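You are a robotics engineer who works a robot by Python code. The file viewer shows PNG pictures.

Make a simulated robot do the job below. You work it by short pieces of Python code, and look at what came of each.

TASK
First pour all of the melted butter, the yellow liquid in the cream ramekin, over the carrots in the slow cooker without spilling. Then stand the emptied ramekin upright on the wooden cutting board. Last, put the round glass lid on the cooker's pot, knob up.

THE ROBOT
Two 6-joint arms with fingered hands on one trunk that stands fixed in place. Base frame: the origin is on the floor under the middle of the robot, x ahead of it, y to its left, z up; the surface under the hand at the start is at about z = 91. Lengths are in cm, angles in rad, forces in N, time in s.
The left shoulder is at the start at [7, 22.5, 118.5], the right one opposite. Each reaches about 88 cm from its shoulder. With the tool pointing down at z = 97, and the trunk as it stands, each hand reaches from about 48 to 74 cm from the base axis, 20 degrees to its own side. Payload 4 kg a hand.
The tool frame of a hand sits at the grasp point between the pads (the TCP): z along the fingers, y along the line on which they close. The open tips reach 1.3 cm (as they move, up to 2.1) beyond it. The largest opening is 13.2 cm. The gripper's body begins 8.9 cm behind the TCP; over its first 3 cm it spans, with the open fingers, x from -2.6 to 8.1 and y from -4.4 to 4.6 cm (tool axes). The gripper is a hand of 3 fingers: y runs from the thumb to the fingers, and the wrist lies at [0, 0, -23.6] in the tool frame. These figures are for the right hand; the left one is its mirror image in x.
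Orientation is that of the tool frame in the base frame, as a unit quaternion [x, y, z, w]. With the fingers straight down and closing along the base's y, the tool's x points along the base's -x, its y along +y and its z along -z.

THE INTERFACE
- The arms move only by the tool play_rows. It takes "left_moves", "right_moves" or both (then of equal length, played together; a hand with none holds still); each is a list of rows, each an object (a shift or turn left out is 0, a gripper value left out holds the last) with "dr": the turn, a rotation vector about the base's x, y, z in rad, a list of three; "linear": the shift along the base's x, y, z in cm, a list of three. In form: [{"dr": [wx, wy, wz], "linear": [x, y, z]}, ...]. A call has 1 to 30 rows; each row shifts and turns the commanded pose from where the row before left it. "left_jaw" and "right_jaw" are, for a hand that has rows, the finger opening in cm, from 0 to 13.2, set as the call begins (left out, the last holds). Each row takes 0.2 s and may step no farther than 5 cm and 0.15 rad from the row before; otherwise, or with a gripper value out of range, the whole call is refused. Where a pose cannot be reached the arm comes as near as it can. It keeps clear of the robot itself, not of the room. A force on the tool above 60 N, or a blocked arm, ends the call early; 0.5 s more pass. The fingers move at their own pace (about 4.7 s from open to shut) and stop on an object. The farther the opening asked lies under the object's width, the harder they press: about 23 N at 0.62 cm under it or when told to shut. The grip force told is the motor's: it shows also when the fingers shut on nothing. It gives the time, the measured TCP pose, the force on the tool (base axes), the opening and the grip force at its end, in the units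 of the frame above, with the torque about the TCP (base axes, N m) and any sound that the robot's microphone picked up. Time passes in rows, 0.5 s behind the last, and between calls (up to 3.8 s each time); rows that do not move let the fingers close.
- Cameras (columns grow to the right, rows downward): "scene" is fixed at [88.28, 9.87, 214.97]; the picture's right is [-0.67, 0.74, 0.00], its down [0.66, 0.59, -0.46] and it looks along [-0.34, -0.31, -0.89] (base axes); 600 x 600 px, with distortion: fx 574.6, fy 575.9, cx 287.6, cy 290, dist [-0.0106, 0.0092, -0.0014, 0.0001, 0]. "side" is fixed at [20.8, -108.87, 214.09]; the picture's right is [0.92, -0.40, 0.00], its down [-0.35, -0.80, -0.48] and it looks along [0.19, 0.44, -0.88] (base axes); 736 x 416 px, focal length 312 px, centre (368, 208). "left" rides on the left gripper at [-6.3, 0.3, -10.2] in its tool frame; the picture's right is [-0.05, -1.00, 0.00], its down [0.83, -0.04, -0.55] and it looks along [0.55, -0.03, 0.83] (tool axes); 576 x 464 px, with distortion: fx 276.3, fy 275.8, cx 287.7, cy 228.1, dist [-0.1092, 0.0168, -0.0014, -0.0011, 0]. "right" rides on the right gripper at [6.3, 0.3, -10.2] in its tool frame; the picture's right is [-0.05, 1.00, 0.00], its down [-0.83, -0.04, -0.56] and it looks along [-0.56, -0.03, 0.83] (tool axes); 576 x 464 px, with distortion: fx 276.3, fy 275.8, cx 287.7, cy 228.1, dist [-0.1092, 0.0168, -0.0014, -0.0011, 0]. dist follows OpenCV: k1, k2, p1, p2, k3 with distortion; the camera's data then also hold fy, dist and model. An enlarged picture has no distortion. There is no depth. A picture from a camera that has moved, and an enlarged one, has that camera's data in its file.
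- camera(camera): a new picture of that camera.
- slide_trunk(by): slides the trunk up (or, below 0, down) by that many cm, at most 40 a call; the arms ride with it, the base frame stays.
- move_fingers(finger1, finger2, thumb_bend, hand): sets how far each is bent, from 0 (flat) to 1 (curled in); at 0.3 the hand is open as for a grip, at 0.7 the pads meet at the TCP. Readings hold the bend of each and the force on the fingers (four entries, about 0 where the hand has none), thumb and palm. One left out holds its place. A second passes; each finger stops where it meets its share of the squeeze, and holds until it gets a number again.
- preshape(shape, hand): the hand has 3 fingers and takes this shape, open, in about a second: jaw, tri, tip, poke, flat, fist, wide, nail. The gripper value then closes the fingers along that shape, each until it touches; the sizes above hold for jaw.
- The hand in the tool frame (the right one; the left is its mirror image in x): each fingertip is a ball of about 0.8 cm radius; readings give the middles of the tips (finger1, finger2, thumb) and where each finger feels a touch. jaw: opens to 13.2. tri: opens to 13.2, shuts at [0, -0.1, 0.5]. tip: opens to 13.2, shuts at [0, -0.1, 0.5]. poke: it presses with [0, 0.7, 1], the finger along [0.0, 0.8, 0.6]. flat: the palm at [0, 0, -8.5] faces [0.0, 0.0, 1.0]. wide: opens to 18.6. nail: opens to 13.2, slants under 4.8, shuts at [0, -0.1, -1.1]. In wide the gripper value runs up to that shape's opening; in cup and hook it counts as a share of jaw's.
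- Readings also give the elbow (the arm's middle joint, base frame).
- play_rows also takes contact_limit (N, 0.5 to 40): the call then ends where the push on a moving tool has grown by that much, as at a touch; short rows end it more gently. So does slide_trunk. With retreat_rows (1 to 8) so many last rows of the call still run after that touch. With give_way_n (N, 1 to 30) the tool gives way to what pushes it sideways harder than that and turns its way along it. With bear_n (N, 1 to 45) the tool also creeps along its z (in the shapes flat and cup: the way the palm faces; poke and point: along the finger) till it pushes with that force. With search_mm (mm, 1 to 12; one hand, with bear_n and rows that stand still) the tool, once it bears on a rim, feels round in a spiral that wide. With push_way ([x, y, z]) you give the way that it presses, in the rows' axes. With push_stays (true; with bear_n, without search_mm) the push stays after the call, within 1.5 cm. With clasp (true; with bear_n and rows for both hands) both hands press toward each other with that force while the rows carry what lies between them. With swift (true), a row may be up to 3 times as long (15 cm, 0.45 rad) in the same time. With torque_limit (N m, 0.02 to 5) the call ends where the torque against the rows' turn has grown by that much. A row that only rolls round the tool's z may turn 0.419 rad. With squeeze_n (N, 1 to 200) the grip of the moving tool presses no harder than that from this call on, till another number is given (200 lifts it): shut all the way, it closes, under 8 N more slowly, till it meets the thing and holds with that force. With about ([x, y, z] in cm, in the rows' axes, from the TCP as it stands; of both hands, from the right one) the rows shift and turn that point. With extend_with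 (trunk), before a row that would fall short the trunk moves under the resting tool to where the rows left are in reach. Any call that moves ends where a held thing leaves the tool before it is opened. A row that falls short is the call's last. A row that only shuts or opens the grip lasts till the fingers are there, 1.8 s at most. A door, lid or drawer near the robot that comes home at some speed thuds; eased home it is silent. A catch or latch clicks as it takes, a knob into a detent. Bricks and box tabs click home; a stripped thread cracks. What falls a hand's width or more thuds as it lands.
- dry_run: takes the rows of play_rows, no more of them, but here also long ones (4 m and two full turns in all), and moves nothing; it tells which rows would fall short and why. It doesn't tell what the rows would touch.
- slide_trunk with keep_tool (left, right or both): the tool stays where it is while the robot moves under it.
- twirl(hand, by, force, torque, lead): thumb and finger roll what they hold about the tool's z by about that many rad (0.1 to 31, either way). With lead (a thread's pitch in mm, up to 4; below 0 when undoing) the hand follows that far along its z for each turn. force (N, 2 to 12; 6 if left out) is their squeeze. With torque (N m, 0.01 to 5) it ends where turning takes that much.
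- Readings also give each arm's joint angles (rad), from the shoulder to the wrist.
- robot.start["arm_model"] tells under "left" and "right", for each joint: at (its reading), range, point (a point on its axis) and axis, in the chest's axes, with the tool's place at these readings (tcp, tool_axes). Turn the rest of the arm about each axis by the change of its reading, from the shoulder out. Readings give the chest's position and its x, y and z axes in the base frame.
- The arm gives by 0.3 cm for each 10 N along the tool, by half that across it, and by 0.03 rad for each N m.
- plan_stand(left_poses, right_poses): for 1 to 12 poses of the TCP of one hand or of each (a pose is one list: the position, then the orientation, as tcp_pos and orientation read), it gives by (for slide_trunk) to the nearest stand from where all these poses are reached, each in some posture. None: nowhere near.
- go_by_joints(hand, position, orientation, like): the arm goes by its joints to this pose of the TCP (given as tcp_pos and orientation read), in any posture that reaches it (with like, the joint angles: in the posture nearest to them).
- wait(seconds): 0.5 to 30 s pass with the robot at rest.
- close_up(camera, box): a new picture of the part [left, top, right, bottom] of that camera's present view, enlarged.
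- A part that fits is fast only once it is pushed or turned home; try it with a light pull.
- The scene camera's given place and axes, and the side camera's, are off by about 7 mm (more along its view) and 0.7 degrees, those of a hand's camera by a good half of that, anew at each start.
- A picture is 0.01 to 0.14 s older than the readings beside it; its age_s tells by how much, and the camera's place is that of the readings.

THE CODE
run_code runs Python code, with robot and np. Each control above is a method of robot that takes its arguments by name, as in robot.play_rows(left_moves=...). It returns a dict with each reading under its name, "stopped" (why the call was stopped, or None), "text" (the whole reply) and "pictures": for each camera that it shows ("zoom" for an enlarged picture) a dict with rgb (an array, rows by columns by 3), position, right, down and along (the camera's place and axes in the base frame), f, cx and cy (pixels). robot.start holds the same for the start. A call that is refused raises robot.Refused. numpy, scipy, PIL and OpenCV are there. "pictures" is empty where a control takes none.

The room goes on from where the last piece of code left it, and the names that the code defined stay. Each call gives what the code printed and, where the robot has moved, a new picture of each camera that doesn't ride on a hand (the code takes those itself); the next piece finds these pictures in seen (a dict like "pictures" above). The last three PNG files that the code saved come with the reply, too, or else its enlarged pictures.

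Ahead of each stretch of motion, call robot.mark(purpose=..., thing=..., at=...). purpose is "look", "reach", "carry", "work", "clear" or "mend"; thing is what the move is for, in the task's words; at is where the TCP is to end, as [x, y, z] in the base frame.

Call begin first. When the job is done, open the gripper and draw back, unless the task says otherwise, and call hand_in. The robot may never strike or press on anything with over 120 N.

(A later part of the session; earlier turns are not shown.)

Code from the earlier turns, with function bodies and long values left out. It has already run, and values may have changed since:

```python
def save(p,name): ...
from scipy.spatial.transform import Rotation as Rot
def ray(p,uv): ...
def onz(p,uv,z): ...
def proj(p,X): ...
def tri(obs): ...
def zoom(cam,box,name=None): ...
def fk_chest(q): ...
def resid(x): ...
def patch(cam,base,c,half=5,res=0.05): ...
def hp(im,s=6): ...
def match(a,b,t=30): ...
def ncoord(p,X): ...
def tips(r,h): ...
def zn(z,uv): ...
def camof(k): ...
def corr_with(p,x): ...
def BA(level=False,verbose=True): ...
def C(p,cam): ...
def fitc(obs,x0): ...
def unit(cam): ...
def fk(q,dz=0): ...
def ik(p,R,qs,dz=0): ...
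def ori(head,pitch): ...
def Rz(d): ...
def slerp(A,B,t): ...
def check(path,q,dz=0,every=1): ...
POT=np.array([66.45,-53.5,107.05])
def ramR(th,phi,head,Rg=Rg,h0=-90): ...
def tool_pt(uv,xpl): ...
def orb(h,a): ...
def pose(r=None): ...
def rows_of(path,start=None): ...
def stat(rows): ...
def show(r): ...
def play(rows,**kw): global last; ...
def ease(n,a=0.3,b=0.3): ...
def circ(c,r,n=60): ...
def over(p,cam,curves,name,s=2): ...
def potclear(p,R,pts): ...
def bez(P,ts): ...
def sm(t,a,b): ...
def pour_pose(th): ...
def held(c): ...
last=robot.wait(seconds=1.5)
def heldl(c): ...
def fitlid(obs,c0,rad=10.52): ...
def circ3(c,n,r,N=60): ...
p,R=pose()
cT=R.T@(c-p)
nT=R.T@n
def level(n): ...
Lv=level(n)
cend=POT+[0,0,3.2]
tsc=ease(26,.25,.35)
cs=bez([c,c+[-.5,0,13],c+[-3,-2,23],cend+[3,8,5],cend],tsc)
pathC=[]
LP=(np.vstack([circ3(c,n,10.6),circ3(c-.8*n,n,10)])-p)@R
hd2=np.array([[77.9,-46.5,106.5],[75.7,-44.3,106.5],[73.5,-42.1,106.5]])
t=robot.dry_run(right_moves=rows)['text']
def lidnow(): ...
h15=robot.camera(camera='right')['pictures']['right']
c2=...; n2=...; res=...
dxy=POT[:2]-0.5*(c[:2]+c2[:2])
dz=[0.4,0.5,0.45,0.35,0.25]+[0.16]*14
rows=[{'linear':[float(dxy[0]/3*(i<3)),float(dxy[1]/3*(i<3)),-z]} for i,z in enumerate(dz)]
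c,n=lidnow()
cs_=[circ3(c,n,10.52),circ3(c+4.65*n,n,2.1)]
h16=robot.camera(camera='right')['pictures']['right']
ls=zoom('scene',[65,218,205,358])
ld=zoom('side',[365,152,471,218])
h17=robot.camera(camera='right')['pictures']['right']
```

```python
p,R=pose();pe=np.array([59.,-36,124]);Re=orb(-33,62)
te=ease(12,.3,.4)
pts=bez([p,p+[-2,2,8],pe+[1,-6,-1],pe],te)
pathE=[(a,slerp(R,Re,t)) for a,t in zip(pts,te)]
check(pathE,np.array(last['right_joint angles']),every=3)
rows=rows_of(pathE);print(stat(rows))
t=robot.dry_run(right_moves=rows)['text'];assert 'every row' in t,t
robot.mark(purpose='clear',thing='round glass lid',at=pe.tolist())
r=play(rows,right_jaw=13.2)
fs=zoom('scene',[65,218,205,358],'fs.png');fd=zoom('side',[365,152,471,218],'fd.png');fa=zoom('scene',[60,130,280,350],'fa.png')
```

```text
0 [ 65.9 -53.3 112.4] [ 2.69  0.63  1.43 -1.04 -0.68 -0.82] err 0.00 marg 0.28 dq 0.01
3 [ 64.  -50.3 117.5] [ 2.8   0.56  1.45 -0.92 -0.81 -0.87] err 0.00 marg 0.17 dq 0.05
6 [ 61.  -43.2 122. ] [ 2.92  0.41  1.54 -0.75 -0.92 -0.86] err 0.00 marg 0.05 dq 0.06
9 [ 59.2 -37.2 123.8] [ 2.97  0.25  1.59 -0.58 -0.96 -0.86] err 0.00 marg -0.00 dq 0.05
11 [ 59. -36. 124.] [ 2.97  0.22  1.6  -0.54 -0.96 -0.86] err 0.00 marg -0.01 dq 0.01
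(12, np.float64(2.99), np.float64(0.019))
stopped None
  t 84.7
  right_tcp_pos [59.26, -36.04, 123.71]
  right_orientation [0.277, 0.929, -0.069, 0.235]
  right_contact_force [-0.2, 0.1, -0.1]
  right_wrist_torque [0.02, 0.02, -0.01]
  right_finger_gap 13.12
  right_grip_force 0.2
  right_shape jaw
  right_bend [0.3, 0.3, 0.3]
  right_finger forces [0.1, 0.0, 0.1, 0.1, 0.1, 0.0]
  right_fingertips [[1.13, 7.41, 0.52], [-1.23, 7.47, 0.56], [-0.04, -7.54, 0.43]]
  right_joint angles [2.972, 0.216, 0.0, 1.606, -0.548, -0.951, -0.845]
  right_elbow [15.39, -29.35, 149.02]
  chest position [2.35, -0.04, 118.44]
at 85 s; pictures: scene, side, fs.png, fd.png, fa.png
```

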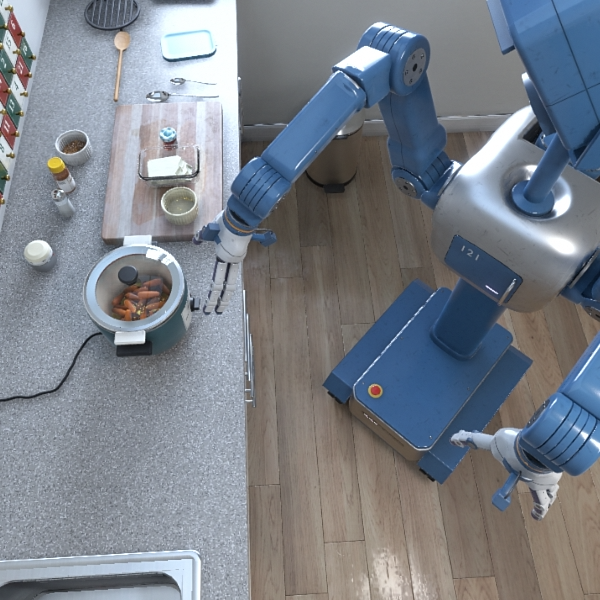

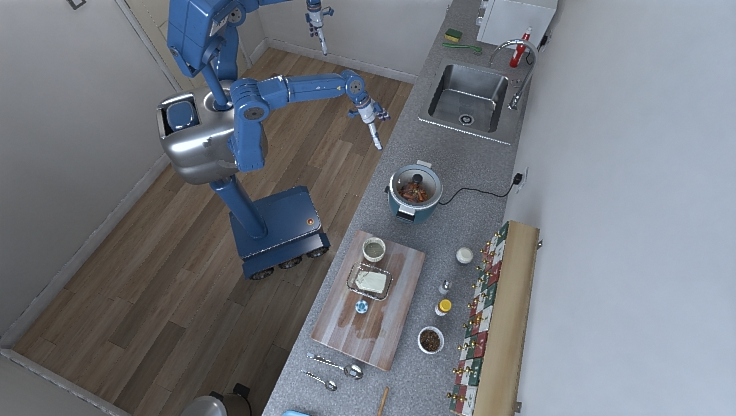

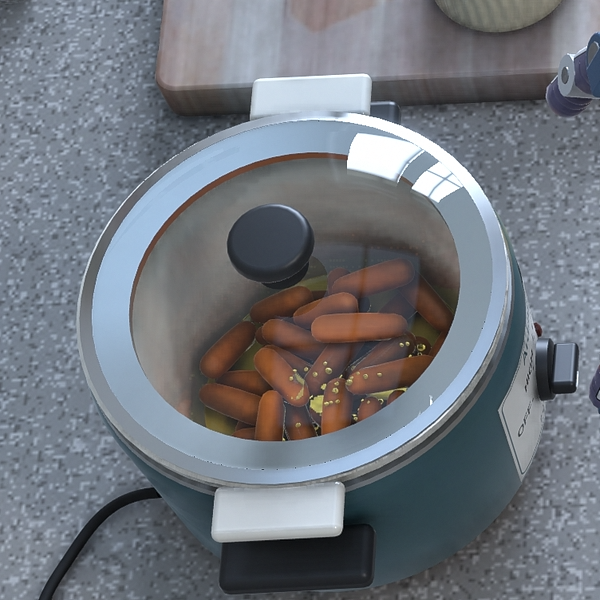

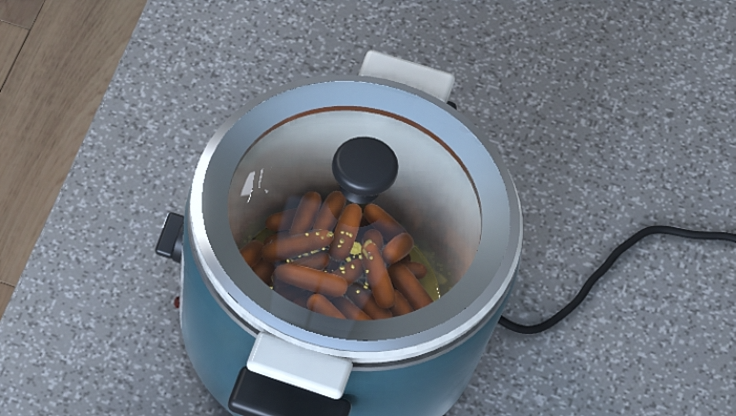

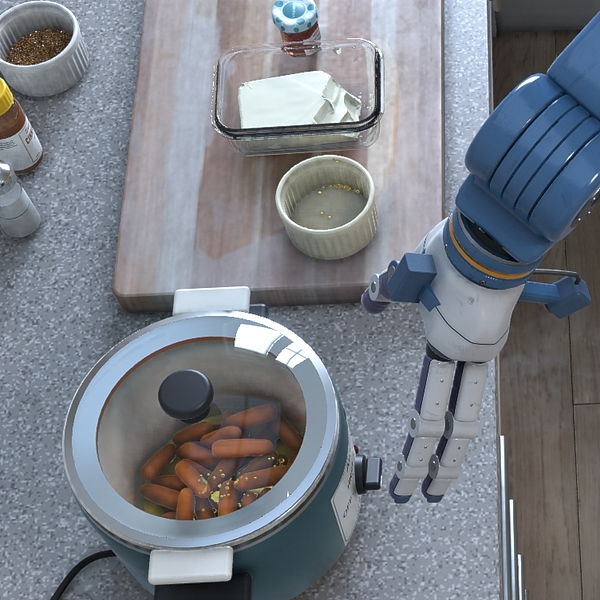

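```python
print('knob',tri([(C(fs,'scene'),(270.5,243.5)),(C(fd,'side'),(365,166))]),'pot',POT)
zoom('scene',[150,176,210,236],'ram.png');zoom('side',[335,205,425,275],'ram2.png');
```

```text
knob (array([ 66.43103779, -53.44516861, 112.06425743]), [0.01, 0.01]) pot [ 66.45 -53.5  107.05]
at 85 s; pictures: ram.png, ram2.png
```

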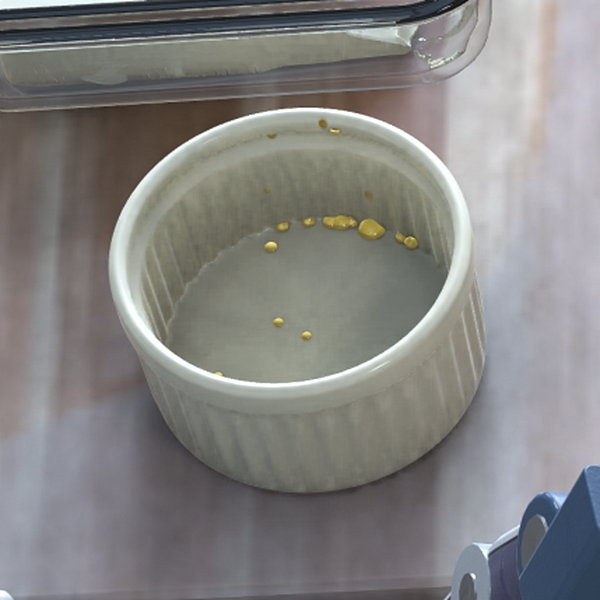

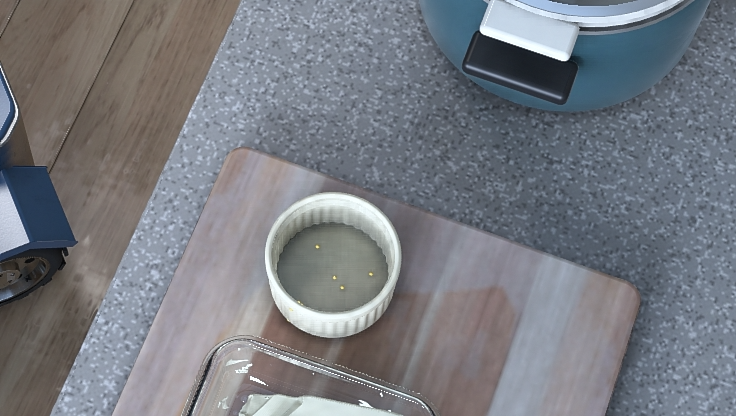

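Request:
hand_in()

```text
Handed in.
```

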